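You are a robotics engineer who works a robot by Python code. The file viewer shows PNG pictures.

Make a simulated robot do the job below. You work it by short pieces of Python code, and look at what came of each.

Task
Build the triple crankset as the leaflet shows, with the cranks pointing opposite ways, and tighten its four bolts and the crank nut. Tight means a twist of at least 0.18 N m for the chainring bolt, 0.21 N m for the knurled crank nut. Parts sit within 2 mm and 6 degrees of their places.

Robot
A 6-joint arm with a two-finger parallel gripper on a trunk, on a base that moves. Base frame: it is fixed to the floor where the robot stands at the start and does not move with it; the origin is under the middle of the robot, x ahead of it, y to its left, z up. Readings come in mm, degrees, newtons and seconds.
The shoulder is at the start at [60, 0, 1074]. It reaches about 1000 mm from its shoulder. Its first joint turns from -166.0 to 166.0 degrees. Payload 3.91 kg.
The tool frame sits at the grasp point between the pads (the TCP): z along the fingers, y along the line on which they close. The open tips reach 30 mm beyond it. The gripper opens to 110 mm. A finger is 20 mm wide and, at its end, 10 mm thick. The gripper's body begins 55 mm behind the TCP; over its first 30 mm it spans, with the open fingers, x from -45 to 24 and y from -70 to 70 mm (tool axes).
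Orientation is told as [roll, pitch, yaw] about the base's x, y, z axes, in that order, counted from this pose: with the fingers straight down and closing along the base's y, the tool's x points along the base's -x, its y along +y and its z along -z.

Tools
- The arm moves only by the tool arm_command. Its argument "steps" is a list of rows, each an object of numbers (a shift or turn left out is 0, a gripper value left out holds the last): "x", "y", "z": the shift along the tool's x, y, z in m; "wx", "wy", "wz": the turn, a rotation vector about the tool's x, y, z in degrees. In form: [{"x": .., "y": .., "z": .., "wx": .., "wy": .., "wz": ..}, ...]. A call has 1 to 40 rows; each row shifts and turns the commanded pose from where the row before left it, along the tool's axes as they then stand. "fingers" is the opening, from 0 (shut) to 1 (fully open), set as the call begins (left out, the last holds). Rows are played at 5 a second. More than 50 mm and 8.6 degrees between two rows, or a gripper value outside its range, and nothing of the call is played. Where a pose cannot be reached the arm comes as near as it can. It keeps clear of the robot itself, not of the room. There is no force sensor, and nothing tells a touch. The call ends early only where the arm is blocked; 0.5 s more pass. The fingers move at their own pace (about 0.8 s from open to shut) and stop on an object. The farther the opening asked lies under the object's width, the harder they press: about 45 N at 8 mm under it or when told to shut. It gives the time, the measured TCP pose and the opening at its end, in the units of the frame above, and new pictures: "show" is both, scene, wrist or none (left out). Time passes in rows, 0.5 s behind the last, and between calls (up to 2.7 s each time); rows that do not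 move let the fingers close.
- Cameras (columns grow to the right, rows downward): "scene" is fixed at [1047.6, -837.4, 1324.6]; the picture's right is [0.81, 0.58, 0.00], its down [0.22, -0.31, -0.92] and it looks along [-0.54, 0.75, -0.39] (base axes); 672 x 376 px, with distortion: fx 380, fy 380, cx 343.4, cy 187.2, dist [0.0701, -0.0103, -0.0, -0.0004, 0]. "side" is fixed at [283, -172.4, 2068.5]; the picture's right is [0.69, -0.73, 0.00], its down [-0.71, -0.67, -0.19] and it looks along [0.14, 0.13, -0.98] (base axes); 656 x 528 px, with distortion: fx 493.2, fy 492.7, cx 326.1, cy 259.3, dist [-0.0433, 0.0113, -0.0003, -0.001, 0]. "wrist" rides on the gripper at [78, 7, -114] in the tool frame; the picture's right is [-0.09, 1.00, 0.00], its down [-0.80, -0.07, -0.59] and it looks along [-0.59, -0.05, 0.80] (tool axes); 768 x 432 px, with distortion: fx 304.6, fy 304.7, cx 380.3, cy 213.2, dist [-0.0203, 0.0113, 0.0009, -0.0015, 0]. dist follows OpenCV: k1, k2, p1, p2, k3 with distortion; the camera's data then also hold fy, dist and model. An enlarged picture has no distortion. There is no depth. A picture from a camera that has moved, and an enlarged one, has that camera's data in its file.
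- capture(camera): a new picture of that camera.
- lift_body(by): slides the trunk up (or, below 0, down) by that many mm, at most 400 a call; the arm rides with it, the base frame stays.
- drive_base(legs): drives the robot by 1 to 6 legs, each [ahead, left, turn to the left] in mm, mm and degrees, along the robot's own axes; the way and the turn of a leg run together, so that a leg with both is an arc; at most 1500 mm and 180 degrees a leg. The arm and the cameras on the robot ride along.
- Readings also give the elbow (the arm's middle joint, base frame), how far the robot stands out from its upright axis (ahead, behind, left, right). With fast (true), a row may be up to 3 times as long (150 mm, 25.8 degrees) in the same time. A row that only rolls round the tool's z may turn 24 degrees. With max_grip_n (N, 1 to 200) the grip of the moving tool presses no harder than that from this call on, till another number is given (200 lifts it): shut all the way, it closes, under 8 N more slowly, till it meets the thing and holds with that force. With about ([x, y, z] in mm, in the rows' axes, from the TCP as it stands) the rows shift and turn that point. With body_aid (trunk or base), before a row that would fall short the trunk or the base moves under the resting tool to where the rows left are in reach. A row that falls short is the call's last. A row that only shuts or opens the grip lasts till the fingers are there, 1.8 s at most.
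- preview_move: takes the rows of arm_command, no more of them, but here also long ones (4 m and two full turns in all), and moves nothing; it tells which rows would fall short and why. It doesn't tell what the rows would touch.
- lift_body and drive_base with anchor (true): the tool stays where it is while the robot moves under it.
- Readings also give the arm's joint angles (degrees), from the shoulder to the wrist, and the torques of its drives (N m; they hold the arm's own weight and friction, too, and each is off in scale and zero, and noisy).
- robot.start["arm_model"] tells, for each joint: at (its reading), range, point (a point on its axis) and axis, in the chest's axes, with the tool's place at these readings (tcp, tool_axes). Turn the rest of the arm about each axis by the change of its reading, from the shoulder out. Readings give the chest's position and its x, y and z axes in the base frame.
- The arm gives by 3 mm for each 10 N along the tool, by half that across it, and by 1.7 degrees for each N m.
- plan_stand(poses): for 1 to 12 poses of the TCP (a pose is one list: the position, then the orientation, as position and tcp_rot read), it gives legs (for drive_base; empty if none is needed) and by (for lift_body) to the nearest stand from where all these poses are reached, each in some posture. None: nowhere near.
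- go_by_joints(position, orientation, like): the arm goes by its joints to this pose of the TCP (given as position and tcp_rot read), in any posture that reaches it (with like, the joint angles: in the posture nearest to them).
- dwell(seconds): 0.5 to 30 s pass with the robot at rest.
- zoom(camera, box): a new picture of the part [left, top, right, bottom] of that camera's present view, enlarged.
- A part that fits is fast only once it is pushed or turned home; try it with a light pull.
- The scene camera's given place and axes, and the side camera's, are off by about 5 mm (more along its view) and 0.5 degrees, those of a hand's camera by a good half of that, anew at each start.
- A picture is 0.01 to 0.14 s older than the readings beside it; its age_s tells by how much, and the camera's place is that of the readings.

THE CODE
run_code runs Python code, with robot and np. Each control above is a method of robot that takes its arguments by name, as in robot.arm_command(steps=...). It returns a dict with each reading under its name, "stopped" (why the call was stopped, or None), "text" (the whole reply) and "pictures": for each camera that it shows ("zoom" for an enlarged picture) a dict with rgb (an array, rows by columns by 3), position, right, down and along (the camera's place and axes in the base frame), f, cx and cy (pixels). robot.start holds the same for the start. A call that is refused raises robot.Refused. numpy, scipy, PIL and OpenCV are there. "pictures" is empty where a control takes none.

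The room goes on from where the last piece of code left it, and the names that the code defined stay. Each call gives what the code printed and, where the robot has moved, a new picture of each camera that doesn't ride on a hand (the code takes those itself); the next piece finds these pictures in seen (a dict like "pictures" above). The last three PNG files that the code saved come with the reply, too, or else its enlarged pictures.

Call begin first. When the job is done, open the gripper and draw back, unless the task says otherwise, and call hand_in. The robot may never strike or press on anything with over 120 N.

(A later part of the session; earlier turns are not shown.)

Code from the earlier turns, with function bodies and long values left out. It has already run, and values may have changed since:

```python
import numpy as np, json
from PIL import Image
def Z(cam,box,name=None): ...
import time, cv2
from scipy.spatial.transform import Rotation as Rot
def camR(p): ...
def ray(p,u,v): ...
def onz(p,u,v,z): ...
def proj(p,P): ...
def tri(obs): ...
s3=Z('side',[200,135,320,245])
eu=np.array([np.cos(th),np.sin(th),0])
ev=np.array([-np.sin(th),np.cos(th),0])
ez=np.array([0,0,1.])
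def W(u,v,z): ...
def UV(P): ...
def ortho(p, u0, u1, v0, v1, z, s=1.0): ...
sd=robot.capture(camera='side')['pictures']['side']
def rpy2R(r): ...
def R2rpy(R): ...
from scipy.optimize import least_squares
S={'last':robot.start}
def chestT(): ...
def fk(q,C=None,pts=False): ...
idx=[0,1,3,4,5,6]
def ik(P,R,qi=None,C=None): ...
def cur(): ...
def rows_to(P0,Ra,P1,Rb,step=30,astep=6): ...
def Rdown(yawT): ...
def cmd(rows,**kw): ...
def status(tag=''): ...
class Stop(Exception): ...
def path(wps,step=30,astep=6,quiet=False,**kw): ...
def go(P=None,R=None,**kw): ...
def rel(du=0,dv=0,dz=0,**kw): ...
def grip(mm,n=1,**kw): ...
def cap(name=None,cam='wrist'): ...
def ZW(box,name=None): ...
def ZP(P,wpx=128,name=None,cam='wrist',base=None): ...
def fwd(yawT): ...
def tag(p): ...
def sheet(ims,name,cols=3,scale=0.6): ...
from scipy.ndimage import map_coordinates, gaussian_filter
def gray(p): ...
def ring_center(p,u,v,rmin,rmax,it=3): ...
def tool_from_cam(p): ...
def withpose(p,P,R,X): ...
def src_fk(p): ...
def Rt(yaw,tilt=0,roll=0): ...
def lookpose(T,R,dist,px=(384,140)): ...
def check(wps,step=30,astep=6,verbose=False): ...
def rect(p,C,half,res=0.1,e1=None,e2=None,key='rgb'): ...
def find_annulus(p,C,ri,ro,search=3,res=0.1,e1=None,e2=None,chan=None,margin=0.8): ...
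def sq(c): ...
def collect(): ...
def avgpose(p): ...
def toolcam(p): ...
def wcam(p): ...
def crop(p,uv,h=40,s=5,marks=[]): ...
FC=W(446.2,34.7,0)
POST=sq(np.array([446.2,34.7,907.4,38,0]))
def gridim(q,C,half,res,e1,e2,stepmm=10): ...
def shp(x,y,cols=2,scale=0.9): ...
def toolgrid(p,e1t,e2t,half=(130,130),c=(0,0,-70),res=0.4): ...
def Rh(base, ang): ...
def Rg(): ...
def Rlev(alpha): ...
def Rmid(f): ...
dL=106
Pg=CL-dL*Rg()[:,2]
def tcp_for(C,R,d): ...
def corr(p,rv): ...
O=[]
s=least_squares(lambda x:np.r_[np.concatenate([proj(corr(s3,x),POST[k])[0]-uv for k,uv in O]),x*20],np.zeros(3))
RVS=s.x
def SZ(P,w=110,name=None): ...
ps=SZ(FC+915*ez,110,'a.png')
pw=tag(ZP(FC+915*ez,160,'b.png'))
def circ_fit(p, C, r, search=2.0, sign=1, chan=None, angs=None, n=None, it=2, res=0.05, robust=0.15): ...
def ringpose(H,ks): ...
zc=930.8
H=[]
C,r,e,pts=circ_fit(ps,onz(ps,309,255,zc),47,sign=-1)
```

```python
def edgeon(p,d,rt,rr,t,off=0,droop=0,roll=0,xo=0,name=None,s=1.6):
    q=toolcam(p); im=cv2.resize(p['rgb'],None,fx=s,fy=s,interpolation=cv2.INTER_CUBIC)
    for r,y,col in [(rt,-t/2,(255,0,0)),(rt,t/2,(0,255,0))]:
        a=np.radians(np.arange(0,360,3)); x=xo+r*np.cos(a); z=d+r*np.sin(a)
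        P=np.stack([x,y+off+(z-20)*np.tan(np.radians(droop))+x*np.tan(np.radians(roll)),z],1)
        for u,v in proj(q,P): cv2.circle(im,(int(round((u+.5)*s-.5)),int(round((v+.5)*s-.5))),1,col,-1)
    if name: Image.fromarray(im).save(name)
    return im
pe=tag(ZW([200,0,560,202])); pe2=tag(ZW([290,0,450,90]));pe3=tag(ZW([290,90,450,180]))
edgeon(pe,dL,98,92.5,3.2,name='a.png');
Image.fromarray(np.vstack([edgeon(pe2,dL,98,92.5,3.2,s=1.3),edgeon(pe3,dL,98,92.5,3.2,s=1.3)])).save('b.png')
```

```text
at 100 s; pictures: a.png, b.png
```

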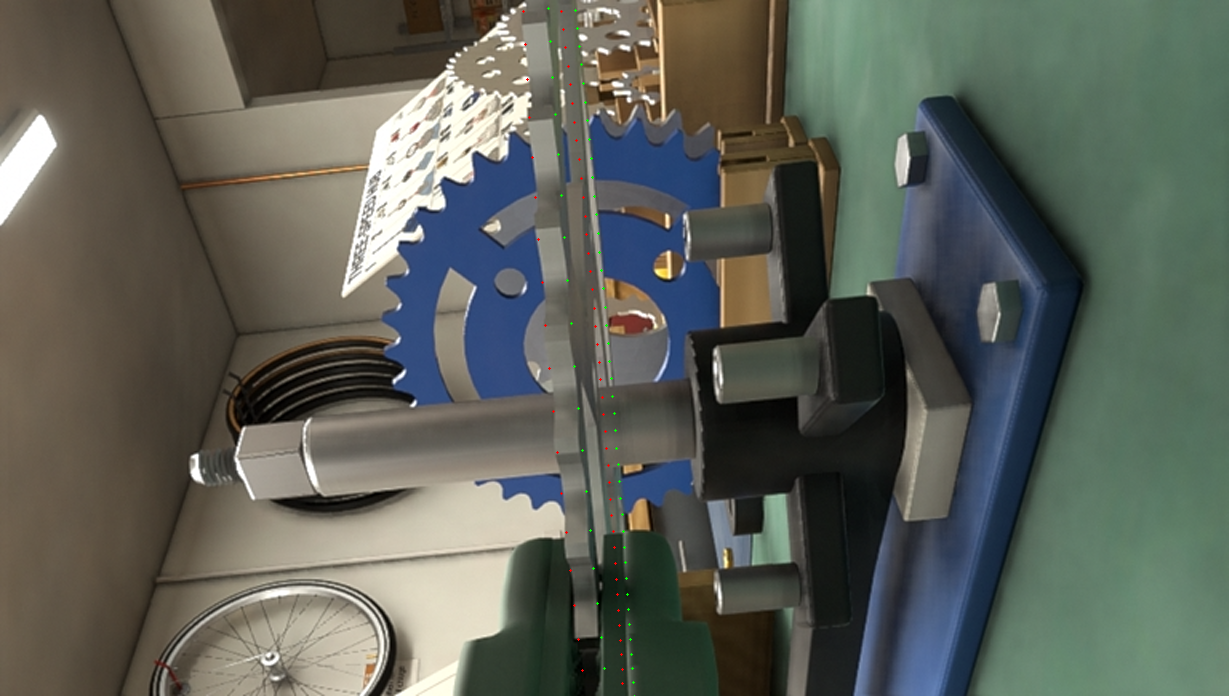

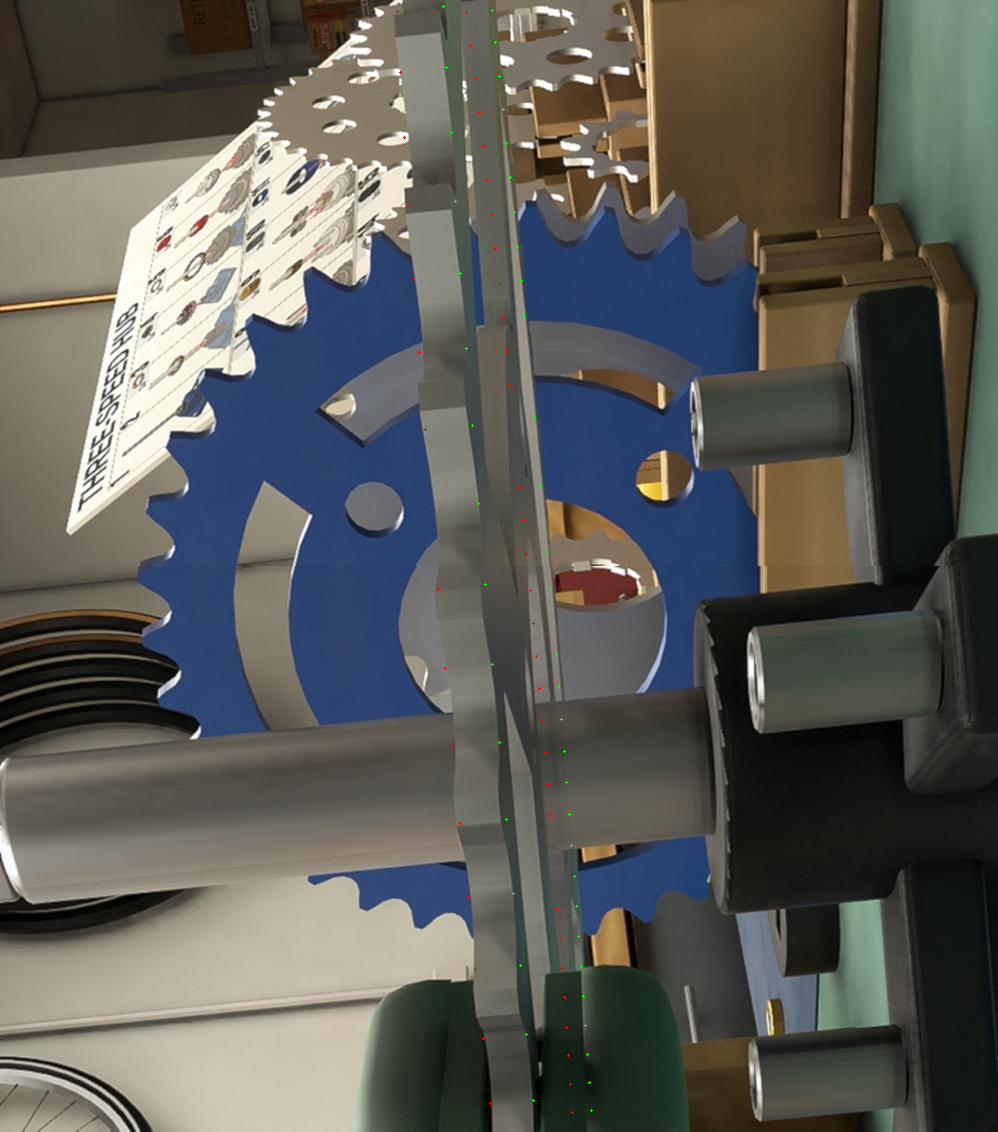

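```python
def Rz(a): return Rot.from_rotvec(ez*np.radians(a)).as_matrix()
RS={'C':FC+930*ez,'tw':0.,'al':1.5,'d':dL}
def ringgo(du=0,dv=0,dz=0,dtw=0,al=None,**kw):
    RS['C']=RS['C']+W(du,dv,dz); RS['tw']+=dtw
    if al is not None: RS['al']=al
    R=Rz(RS['tw'])@Rlev(RS['al']); return go(tcp_for(RS['C'],R,RS['d']),R,**kw)
def postview(name='b.png',zc=910):
    # wrist views of the posts, rectified square to the line of sight
    ims=[];b=cap()
    for k in (0,1,3):
        p=tag(ZP(POST[k],128,base=b)); q=wcam(p); d=POST[k]-q['position']; d[2]=0; d/=np.linalg.norm(d); e1=np.cross(d,ez)
        im=rect(q,POST[k]+2*ez,(11,14),0.05,e1,-ez).copy()
        for x in (-5,5): cv2.line(im,(int(220+x*20),0),(int(220+x*20),560),(255,255,0),1)
        cv2.line(im,(0,320),(440,320),(255,255,0),1); ims.append(im)
    im=np.hstack(ims); Image.fromarray((255*(im/255.)**0.8).astype(np.uint8)).save(name)
def holes(ztop,name='a.png',chan=None,sign=1,r=5.2,guess=(0,0)):
    p=SZ(FC+912*ez,110); H=[]
    for k in (0,1,2):
        G=POST[k]+W(*guess,0); G[2]=ztop-(0 if k==1 else 53.7*np.radians(RS['al']+0.4))+26.9*np.radians(RS['al']+0.4)
        try:
            C,rr,e,pts=circ_fit(p,G,r,chan=chan,sign=sign); H.append((k,C)); print(k,UV(C-POST[k]),round(rr,2),round(e,3))
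        except Exception as ex: print(k,ex)
    C,rr,e,pts=circ_fit(p,FC+W(*guess,ztop),26,chan=chan,sign=sign); print('centre',UV(C-FC),rr,e)
    print(ringpose([h[1] for h in H],[h[0] for h in H]))
    im=rect(p,FC+ztop*ez,42,0.1).copy()
    for k in range(4): cv2.circle(im,(int(round(420-UV(POST[k]-FC)[1]*10)),int(round(420-UV(POST[k]-FC)[0]*10))),50,(255,0,0),1)
    Image.fromarray(im).save(name); return p
ringgo(2.55,-3.15,0,0.74,al=0.8)
ringgo(dz=-18,step=6)
holes(912+0.7+1.6); postview()
```

```text
uvz [421.46 133.1  933.1 ] err [ 1.47 -0.47  1.62] rerr [ 0.14  0.25 -0.14] gap 2.8 q [-79.8  67.5  98.  -52.7  97.8  78.4] t 100.4
 uvz [421.47 131.98 914.2 ] err [ 1.47 -1.59  0.72] rerr [ 0.14  0.25 -0.14] gap 2.8 q [-79.8  69.8  97.1 -52.5  96.9  79.6] t 101.4
0 [ 0.54 -0.69  6.34] 5.18 0.049
1 [-0.11 -0.79  7.46] 5.2 0.048
2 [ 0.29 -0.15  6.34] 5.21 0.03
centre [  0.07  -0.49 914.3 ] 25.774071526532463 0.055951548902838155
(array([ 0.14, -0.45]), np.float64(0.5961162313136327), np.float64(0.13545570969955634))
at 101 s; pictures: scene, side, a.png, b.png
```

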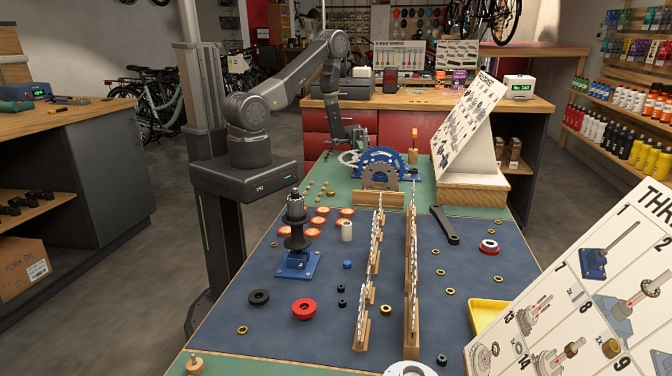

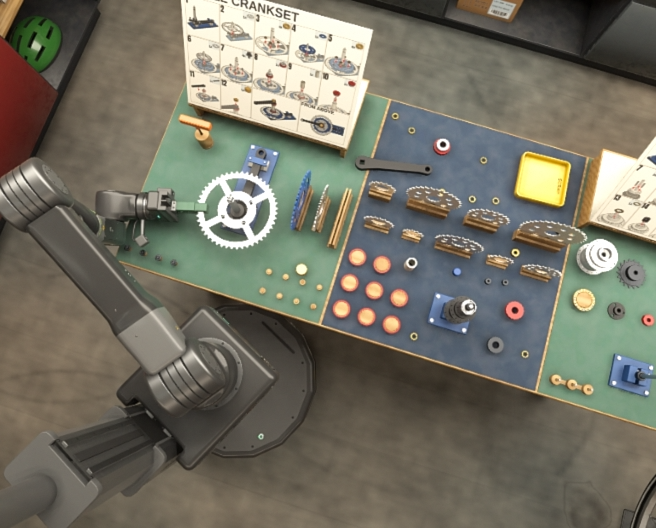

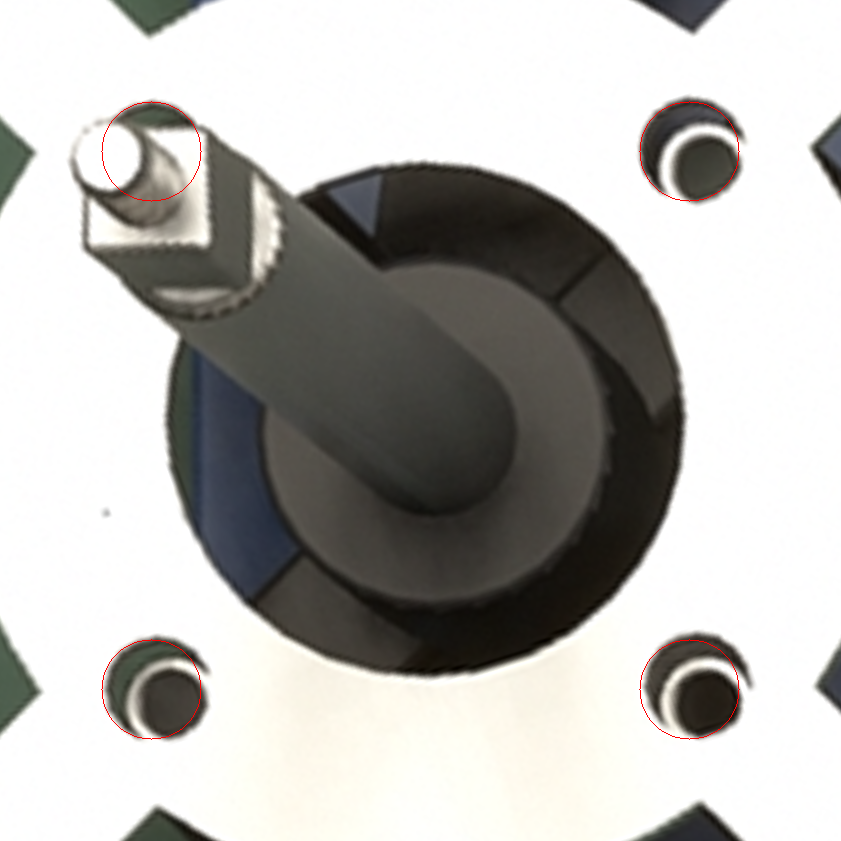

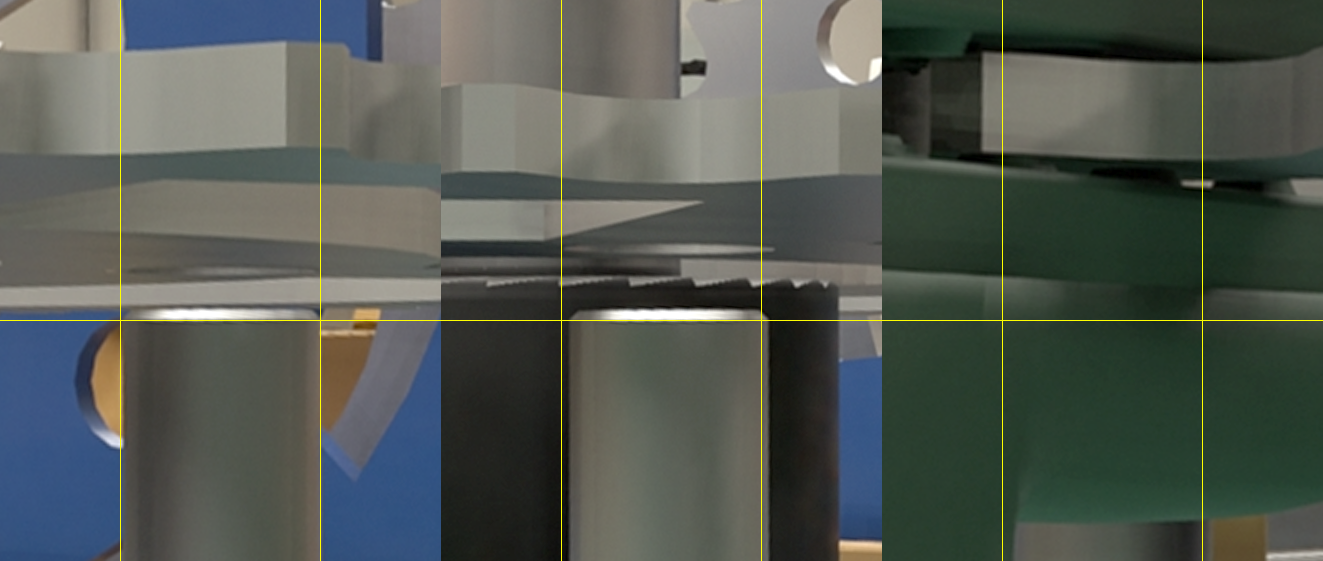

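```python
ringgo(-0.35,0.15,-1.3,-0.45)
holes(911.9); postview()
```

```text
uvz [421.82 132.92 912.8 ] err [ 1.37 -1.02  0.62] rerr [ 0.36  0.2  -0.09] gap 2.8 q [-79.6  70.   96.5 -52.2  97.1  79.3] t 102.2
0 [1.01 0.12 3.94] 5.2 0.039
1 [0.87 0.09 5.06] 5.21 0.036
2 [0.83 0.19 3.94] 5.18 0.045
centre [  0.81   0.11 911.9 ] 25.788242409044834 0.06311995065429343
(array([0.89, 0.15]), np.float64(0.07193082986785561), np.float64(0.09710039651480429))
at 102 s; pictures: scene, side, a.png, b.png
```

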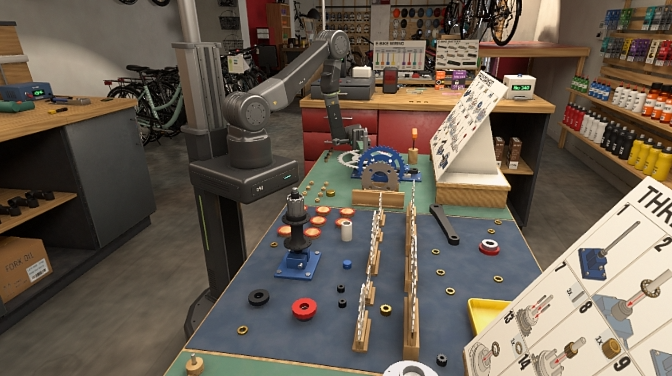

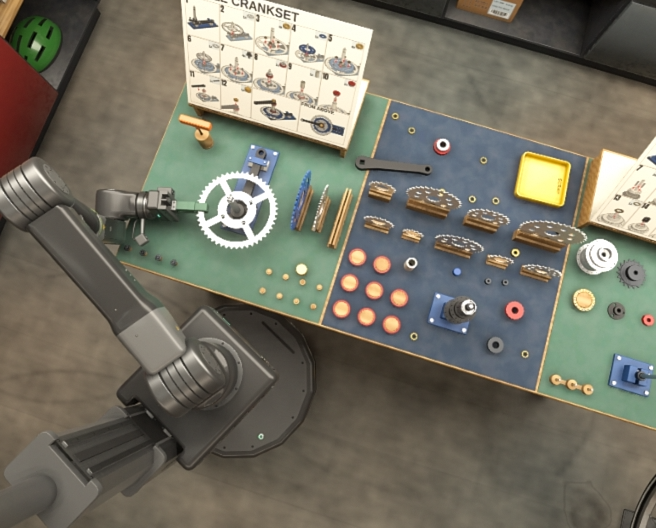

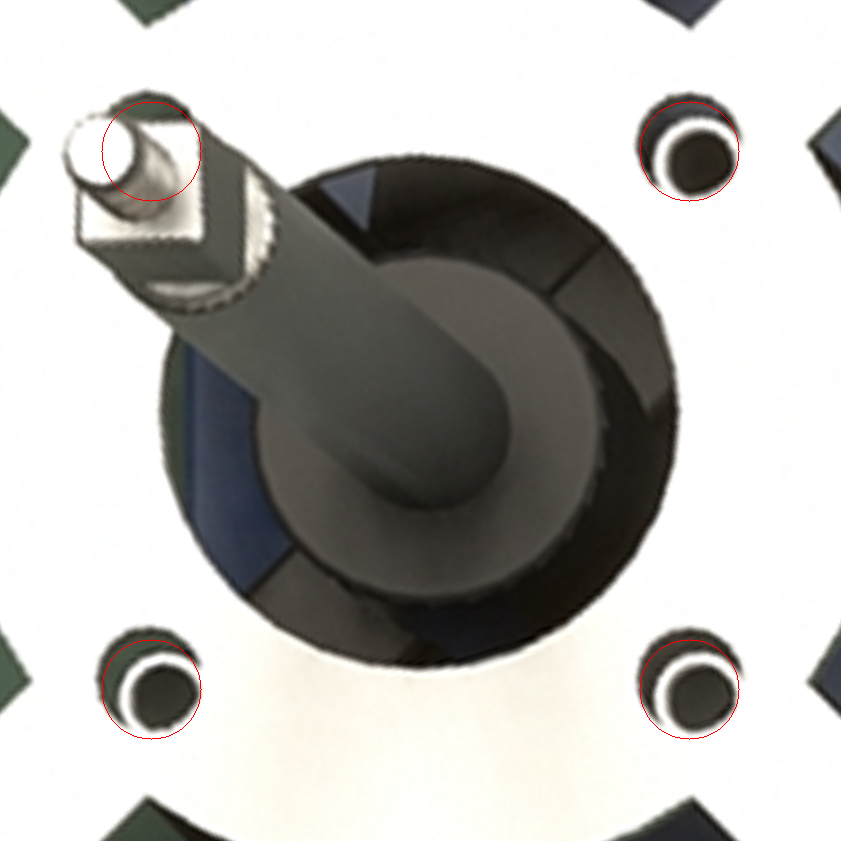

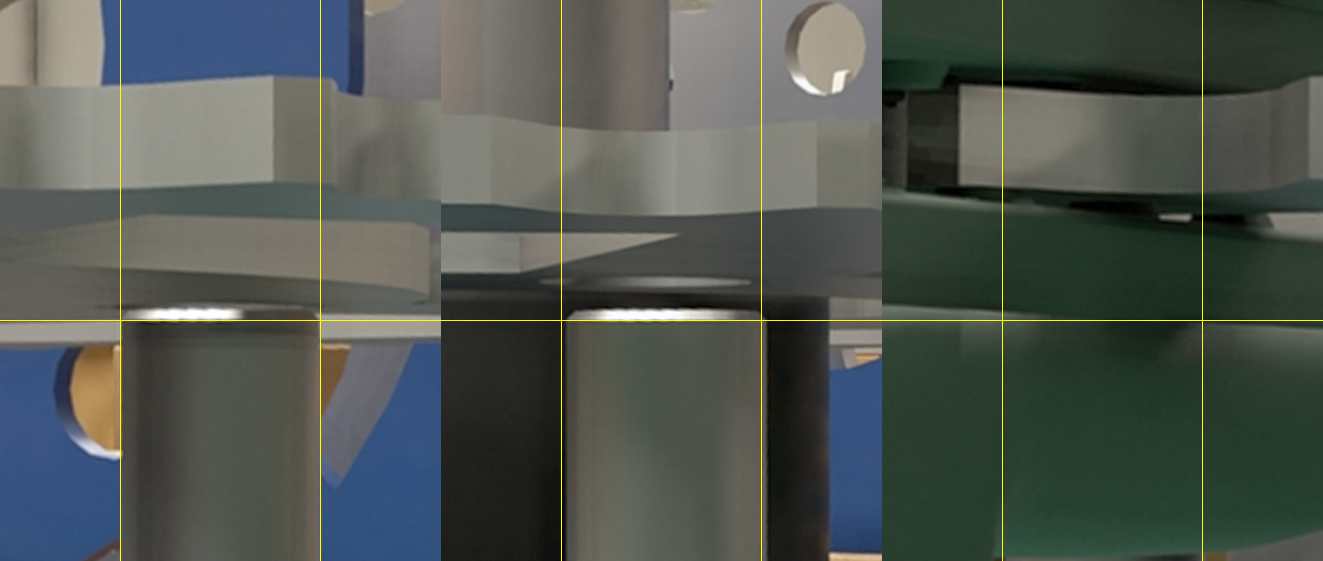

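```python
ringgo(-0.95,-0.15,0,0)
holes(911.5); postview()
```

```text
uvz [421.56 132.6  913.  ] err [ 2.06 -1.18  0.82] rerr [ 0.36  0.2  -0.09] gap 2.8 q [-79.6  70.   96.5 -52.2  97.   79.3] t 102.6
0 [0.85 0.08 3.54] 5.2 0.053
1 [0.7  0.07 4.66] 5.22 0.031
2 [0.7  0.15 3.54] 5.18 0.056
centre [  0.65   0.07 911.5 ] 25.80787526794612 0.07760483341353108
(array([0.74, 0.11]), np.float64(0.07959716366447195), np.float64(0.07535661006943428))
at 103 s; pictures: scene, side, a.png, b.png
```

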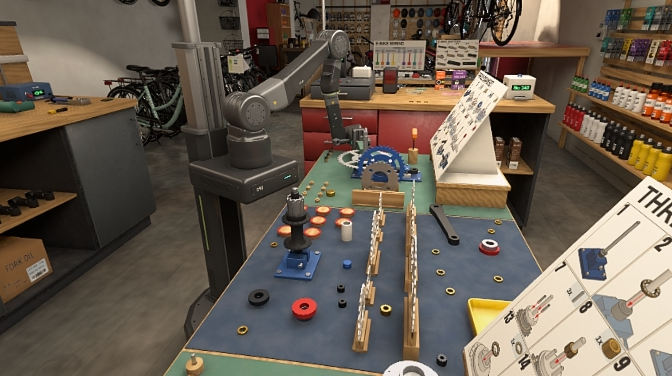

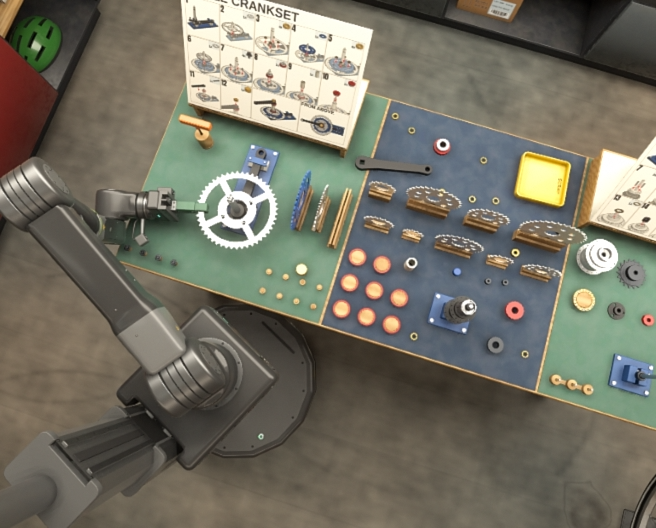

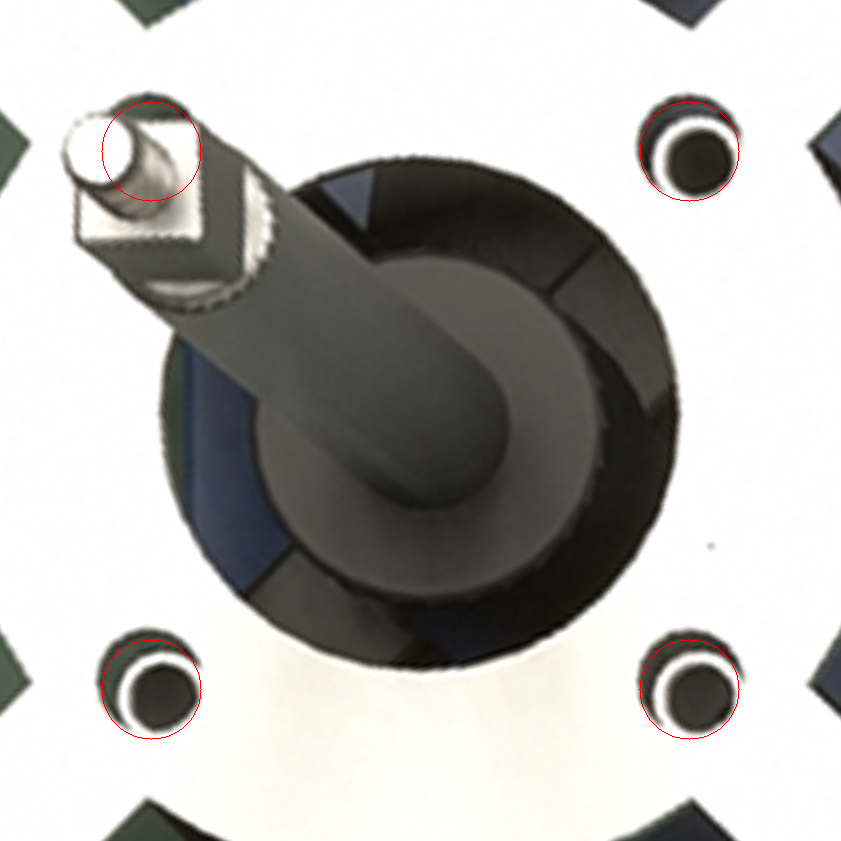

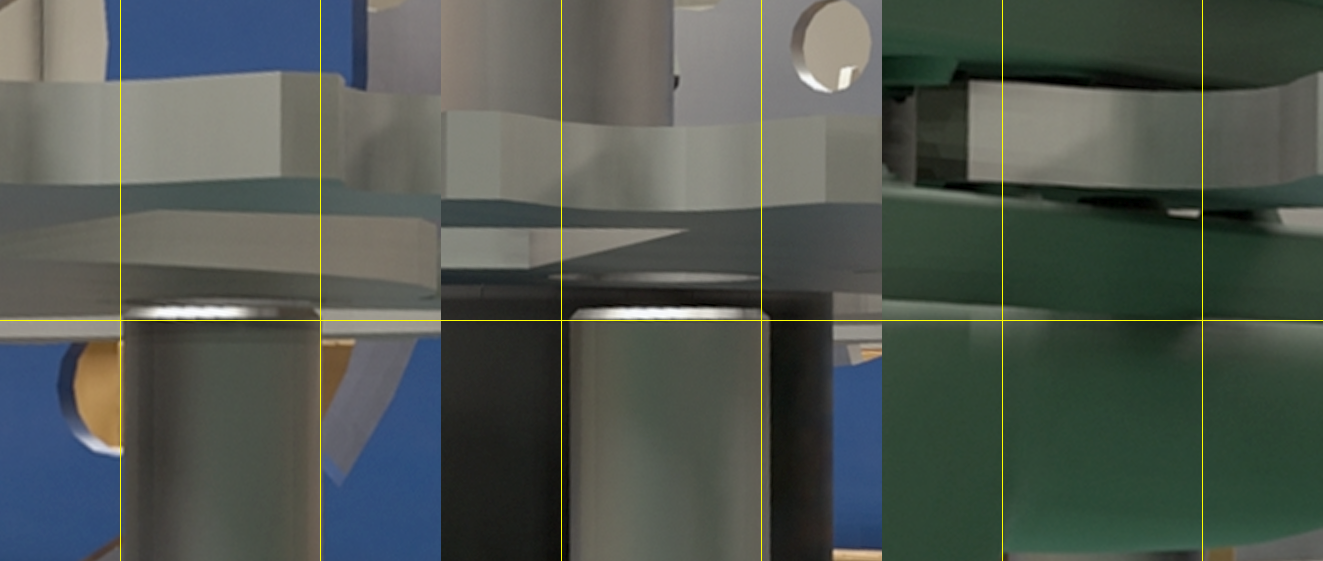

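```python
ringgo(-0.75,-0.1,0,0)
holes(911.6); postview()
```

```text
uvz [419.54 132.81 912.5 ] err [ 0.79 -0.87  0.32] rerr [ 0.36  0.2  -0.09] gap 2.8 q [-79.9  69.9  96.7 -52.   97.   79.4] t 103.0
0 [-0.82  0.77  3.64] 5.16 0.056
1 [-1.01  0.71  4.76] 5.21 0.042
2 [-0.97  0.87  3.64] 5.15 0.068
centre [ -1.05   0.71 911.6 ] 25.81222089194743 0.06588341568412304
(array([-0.95,  0.8 ]), np.float64(0.12839578626074205), np.float64(0.0812494464946667))
at 103 s; pictures: scene, side, a.png, b.png
```

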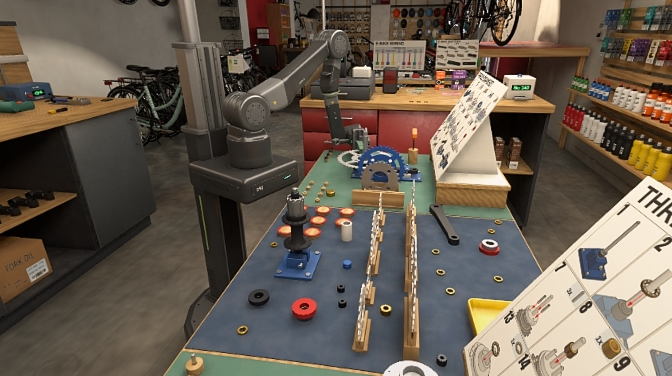

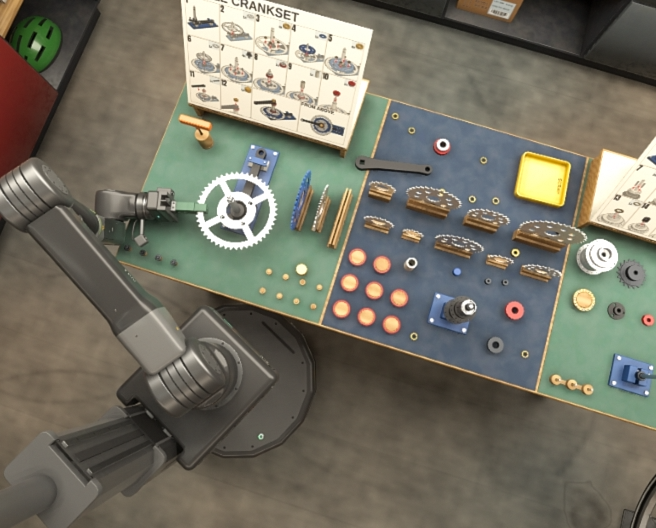

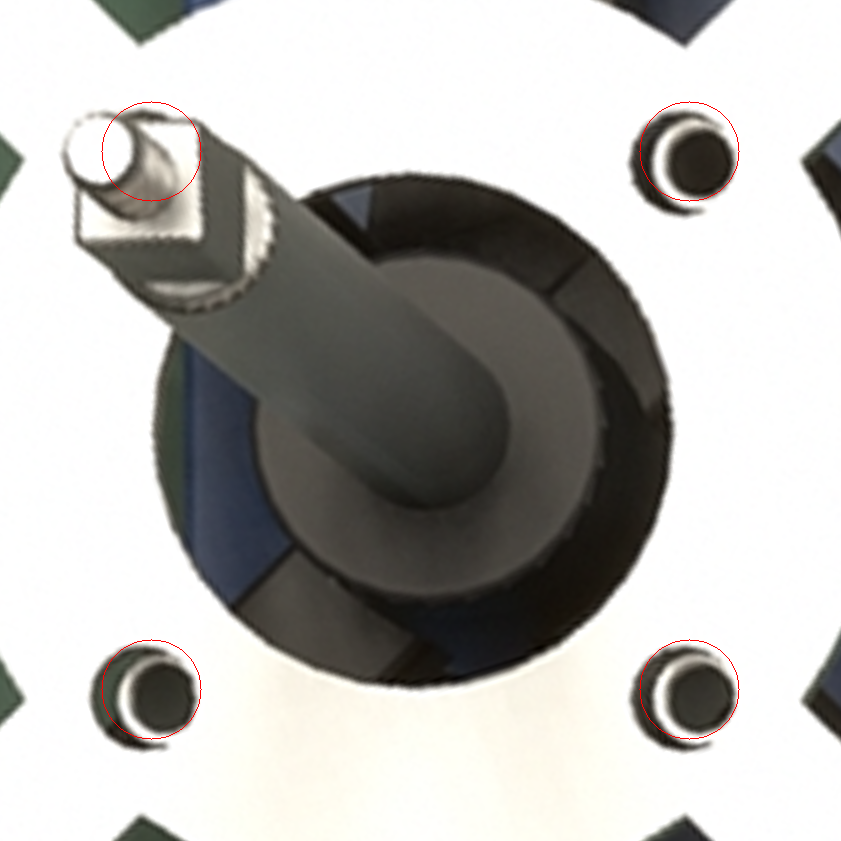

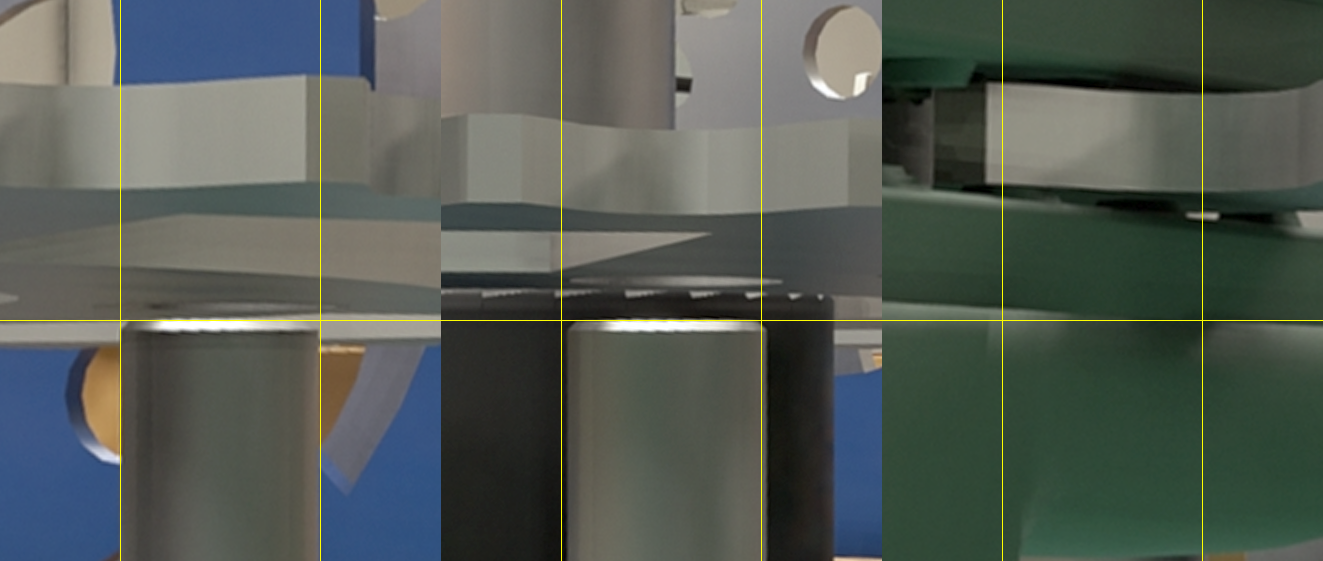

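```python
ringgo(1.6,0.25,7,-0.1,quiet=True); ringgo(dz=-7,step=2.5)
holes(911.7); postview()
```

```text
uvz [423.44 132.12 912.7 ] err [ 2.91 -1.86  0.52] rerr [0.36 0.2  0.01] gap 2.8 q [-79.6  70.   96.5 -52.2  97.1  79.3] t 104.6
0 [1.03 0.42 3.74] 5.22 0.042
1 [0.88 0.43 4.86] 5.22 0.036
2 [0.86 0.51 3.74] 5.2 0.046
centre [  0.85   0.45 911.7 ] 25.81042268324097 0.07797753180877898
(array([0.91, 0.47]), np.float64(0.07529893081189676), np.float64(0.08632163254247871))
at 105 s; pictures: scene, side, a.png, b.png
```

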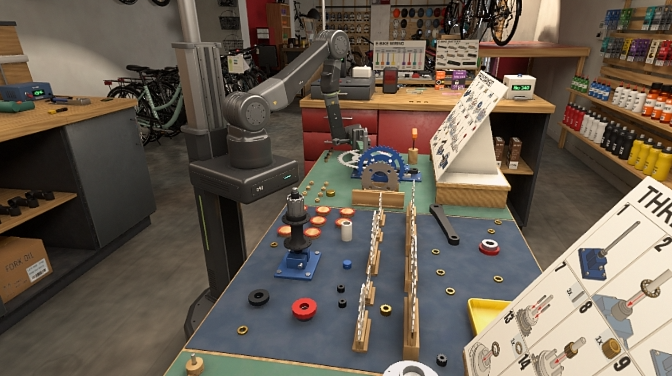

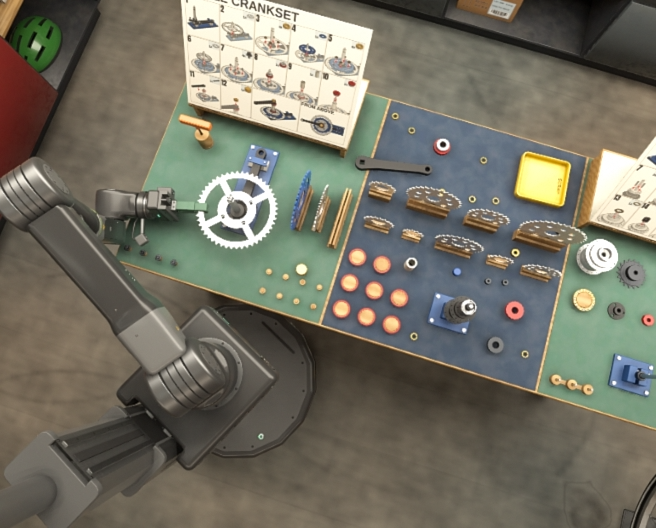

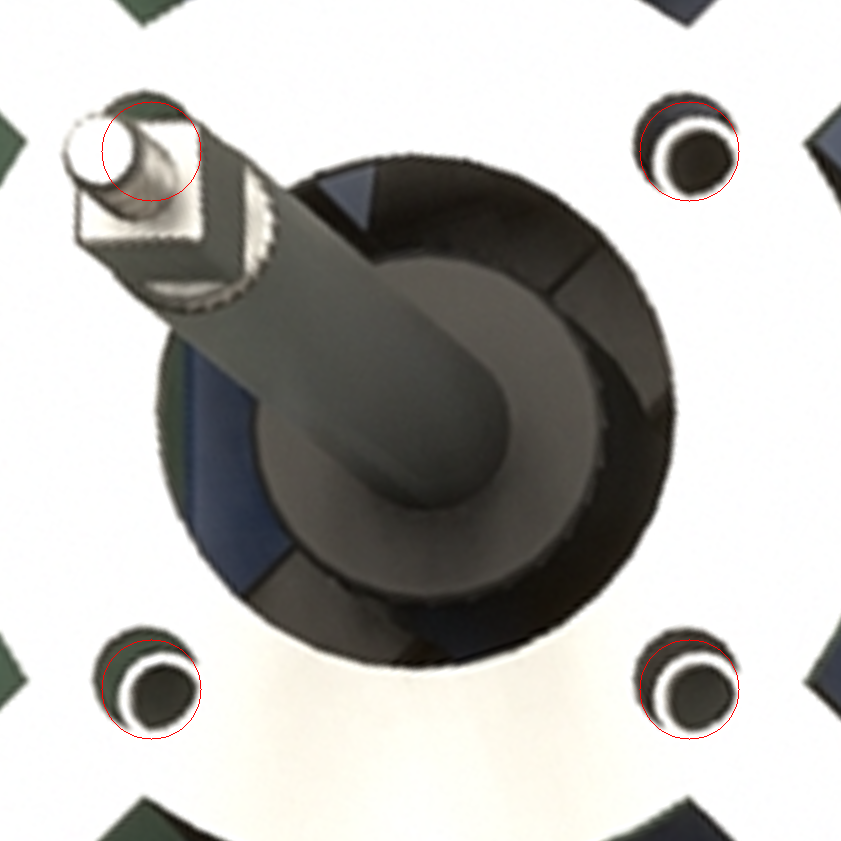

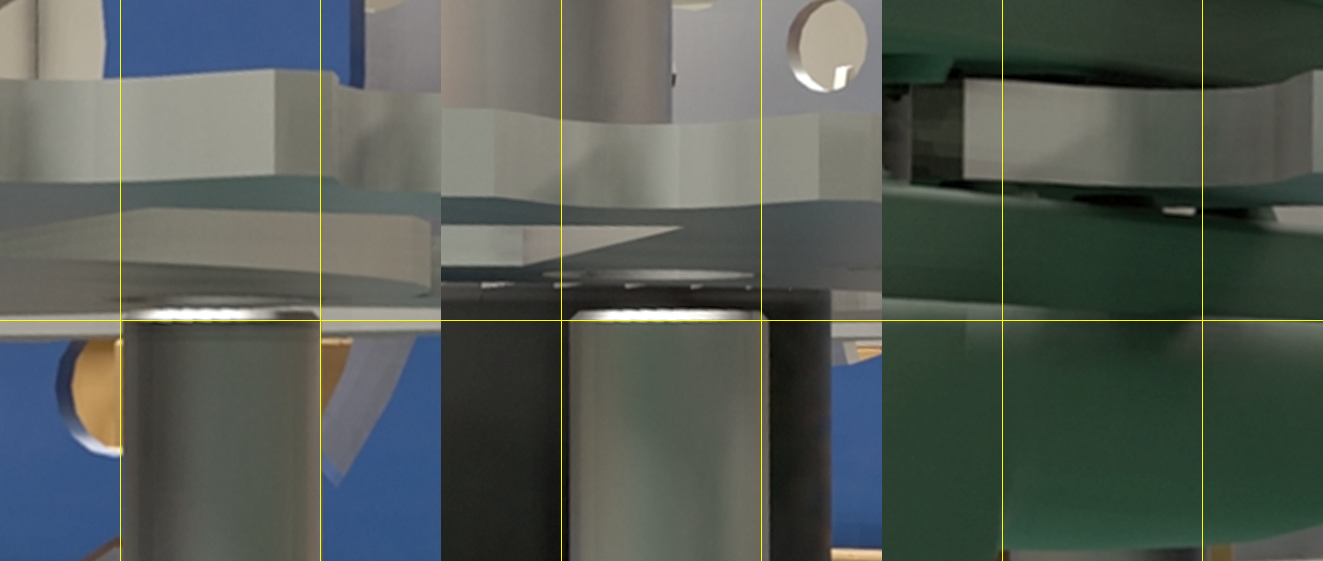

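```python
import io,contextlib
def holes_q(ztop,chan=None,sign=1,r=5.2):
    p=SZ(FC+912*ez,110); H=[]
    for k in (0,1,2):
        G=POST[k].copy(); G[2]=ztop+(1 if k==1 else -1)*26.9*np.radians(RS['al']+0.4)
        C,rr,e,pts=circ_fit(p,G,r,chan=chan,sign=sign); H.append(C)
    return ringpose(H,[0,1,2])
for it in range(4):
    o,tw,e=holes_q(911.9); print(o,round(tw,2),round(e,2))
    if np.linalg.norm(o)<0.22 and abs(tw)<0.2: break
    ringgo(-o[0]*0.9,-o[1]*0.9,7,-tw*0.7,quiet=True); ringgo(dz=-7,step=2.5,quiet=True)
holes(911.9); postview(); status()
```

```text
[0.86 0.41] 0.08 0.09
[0.5  0.78] 0.06 0.07
[-0.51  0.49] 0.17 0.14
[ 0.18 -0.3 ] -0.12 0.22
0 [-1.62 -0.71  3.94] 5.25 0.04
1 [-1.23 -0.17  5.06] 4.77 0.143
2 [-0.71 -0.19  3.94] 4.18 0.171
centre [ -1.58  -0.83 911.9 ] 25.81702601997931 0.06639143347913645
(array([-1.21, -0.33]), np.float64(0.16514881105951398), np.float64(0.48592162661964267))
 uvz [420.48 132.46 912.1 ] err [ 0.64 -0.35 -0.08] rerr [ 0.05 -0.19 -0.46] gap 2.8 q [-79.6  70.2  96.4 -51.8  97.5  79.8] t 111.3
at 111 s; pictures: scene, side, a.png, b.png
```

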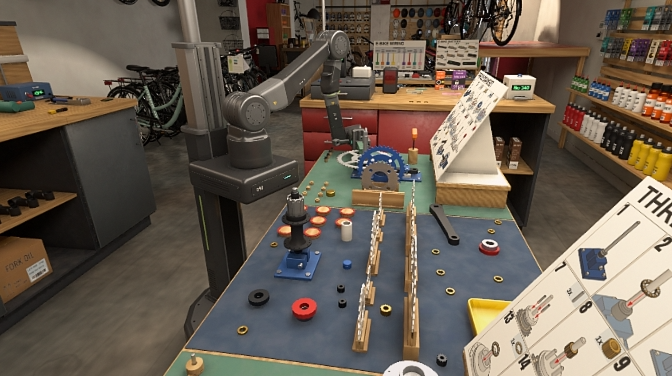

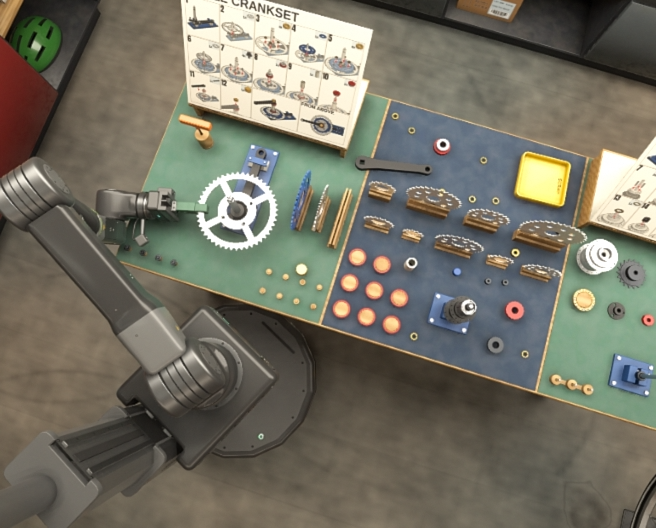

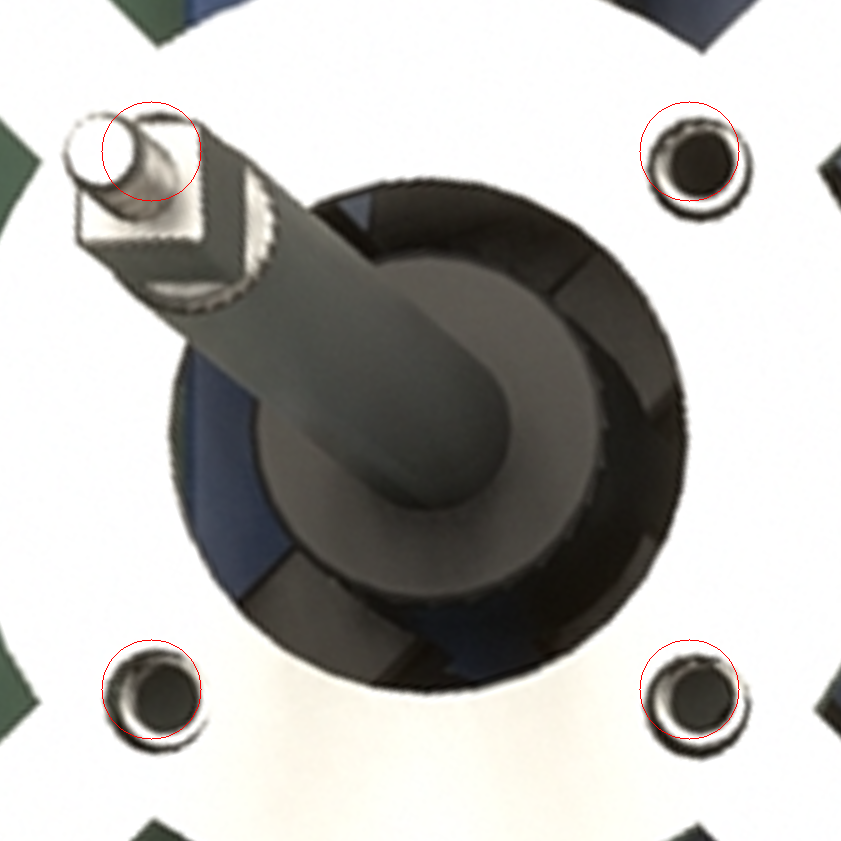

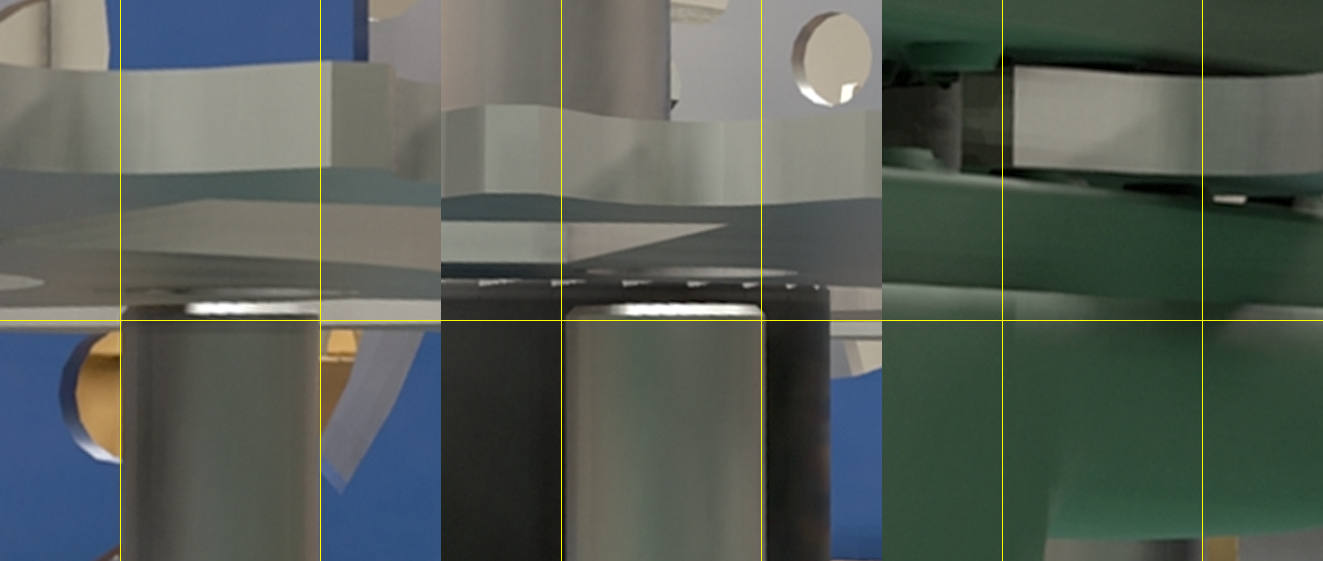

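```python
def jdir(P,R,d=None):
    d=-ez if d is None else d
    q,_=ik(P,R); q2,_=ik(P+5*d,R,q); return q,(q2-q)/5
def runin(P,R,h=6,delta=0.6,step=2.5,signs=None,quiet=True,**kw):
    # come to (P,R) from h above; before that every joint is moved by delta the way it will go
    q,dq=jdir(P+h*ez,R); sg=np.sign(dq) if signs is None else signs; sg[2]=0
    T1=fk(q); T=fk(q-delta*sg); Pp=P+h*ez+T[:3,3]-T1[:3,3]; Rp=T[:3,:3]@T1[:3,:3].T@R
    if Pp[2]<P[2]+h: Pp[2]=P[2]+h
    go(Pp,Rp,step=10,quiet=True,**kw)
    return path([(P+h*ez,R),(P,R)],step=step,quiet=quiet,**kw)
def ringP():
    R=Rz(RS['tw'])@Rlev(RS['al']); return tcp_for(RS['C'],R,RS['d']),R
ringgo(0,0,6,quiet=True)
P,R=ringP(); q,dq=jdir(P,R); print(q[idx],dq[idx]*100)
for dlt in (0.4,):
    T1=fk(q);T=fk(q-dlt*np.sign(dq)); print(UV(T[:3,3]+106*T[:3,2]-T1[:3,3]-106*T1[:3,2]))
out=[]
for du,dv in [(0,0),(0,0),(0.5,0),(0.5,0),(0,0.5),(0,0.5),(-1,-1)]:
    RS['C']+=W(du,dv,0); P,R=ringP(); runin(P,R,h=3,delta=0.4)
    p=SZ(FC+912*ez,110); C,rr,e,pts=circ_fit(p,FC+917.9*ez,26,search=3.5)
    print(UV(RS['C']-FC)[:2],UV(C-FC)[:2],UV(C-RS['C'])[:2],(np.array(S['last']['joint angles'])-ik(P,R)[0])[idx])
```

```text
[-79.96  69.59  96.76 -51.94  97.68  79.34] [-0.09 13.2  -5.96  0.85 -4.45  5.77]
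[ 1.09 -3.    5.29]
[ 1.17 -4.24] [-0.38  0.03] [-1.55  4.27] [ 0.36 -0.19 -0.16  0.04  0.32 -0.04]
[ 1.17 -4.24] [-1.11 -0.04] [-2.29  4.19] [ 0.36 -0.49  0.04  0.14 -0.08 -0.44]
[ 1.67 -4.24] [0.47 0.42] [-1.21  4.66] [ 0.42 -0.39 -0.11  0.09 -0.   -0.2 ]
[ 2.17 -4.24] [ 1.43 -0.14] [-0.74  4.1 ] [ 0.46 -0.41 -0.06 -0.05 -0.02 -0.36]
[ 2.17 -3.74] [ 0.14 -0.26] [-2.03  3.47] [ 0.4  -0.12  0.02  0.01  0.14 -0.32]
[ 2.17 -3.24] [0.49 0.93] [-1.69  4.17] [ 0.33 -0.44 -0.01  0.09 -0.1  -0.57]
[ 1.17 -4.24] [-0.21  0.45] [-1.38  4.68] [ 0.36 -0.3  -0.14  0.04  0.11 -0.32]
at 125 s; pictures: scene, side, 244_zoom.png, 247_zoom.png, 250_zoom.png
```

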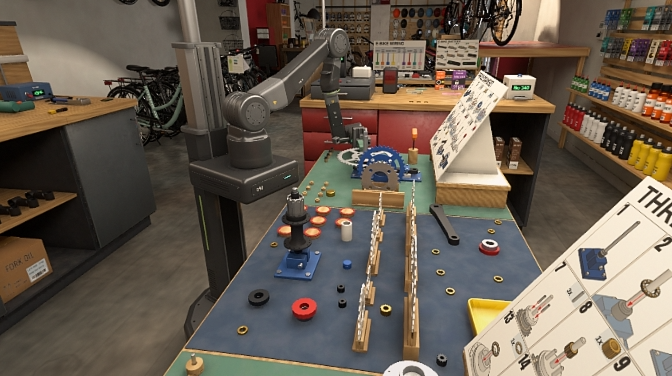

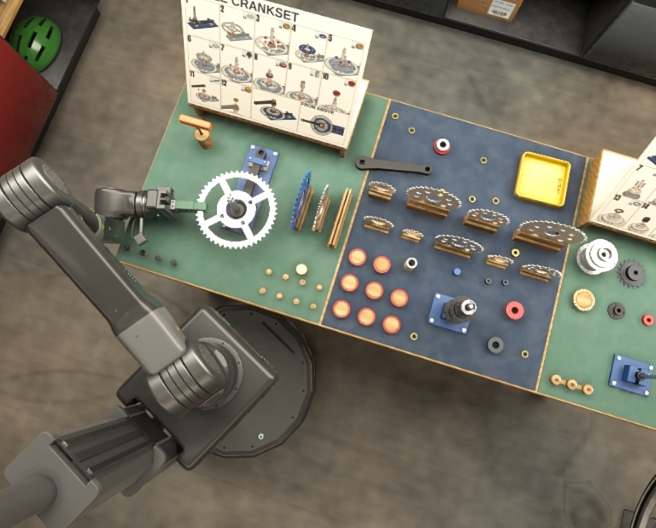

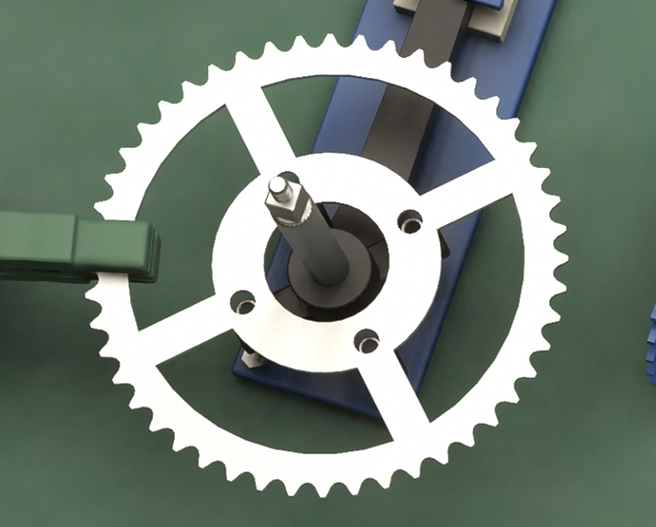

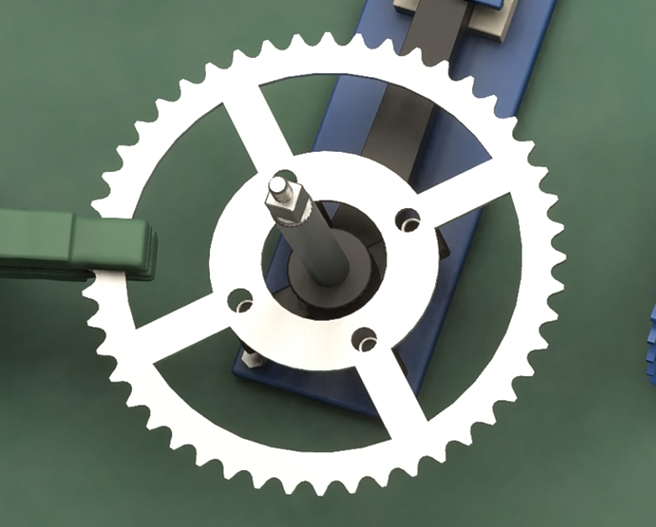

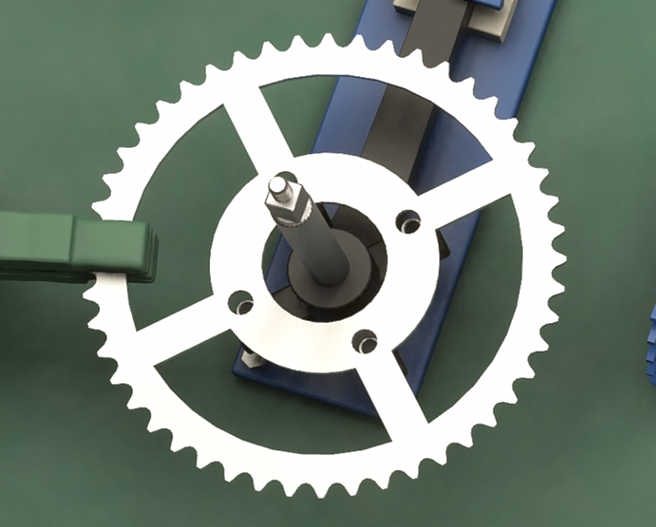

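```python
RS['C']=FC+W(1.55,-4.2,RS['C'][2]); print(RS)
ringgo(quiet=True); ringgo(dz=907.5-RS['C'][2],step=1.5)
print(S['last']['joint torques'])
holes(908.7); postview()
```

```text
{'C': array([388.28, 225.05, 916.7 ]), 'tw': np.float64(0.05752518091457626), 'al': 0.8, 'd': 106}
 uvz [421.15 133.81 910.9 ] err [0.93 0.96 1.92] rerr [ 0.    0.   -0.36] gap 2.8 q [-79.6  70.5  96.  -51.9  97.5  79.5] t 127.4
[1.09, -24.12, -0.64, -1.49, -0.22, 1.29, 0.06]
0 [0.31 1.51 0.74] 5.18 0.047
1 [0.38 1.45 1.86] 5.22 0.023
2 [0.33 1.44 0.74] 5.09 0.068
centre [  0.29   1.36 908.7 ] 25.844908644793712 0.05512148561653518
(array([0.35, 1.46]), np.float64(-0.05443091106402354), np.float64(0.033698346128630874))
at 127 s; pictures: scene, side, a.png, b.png
```

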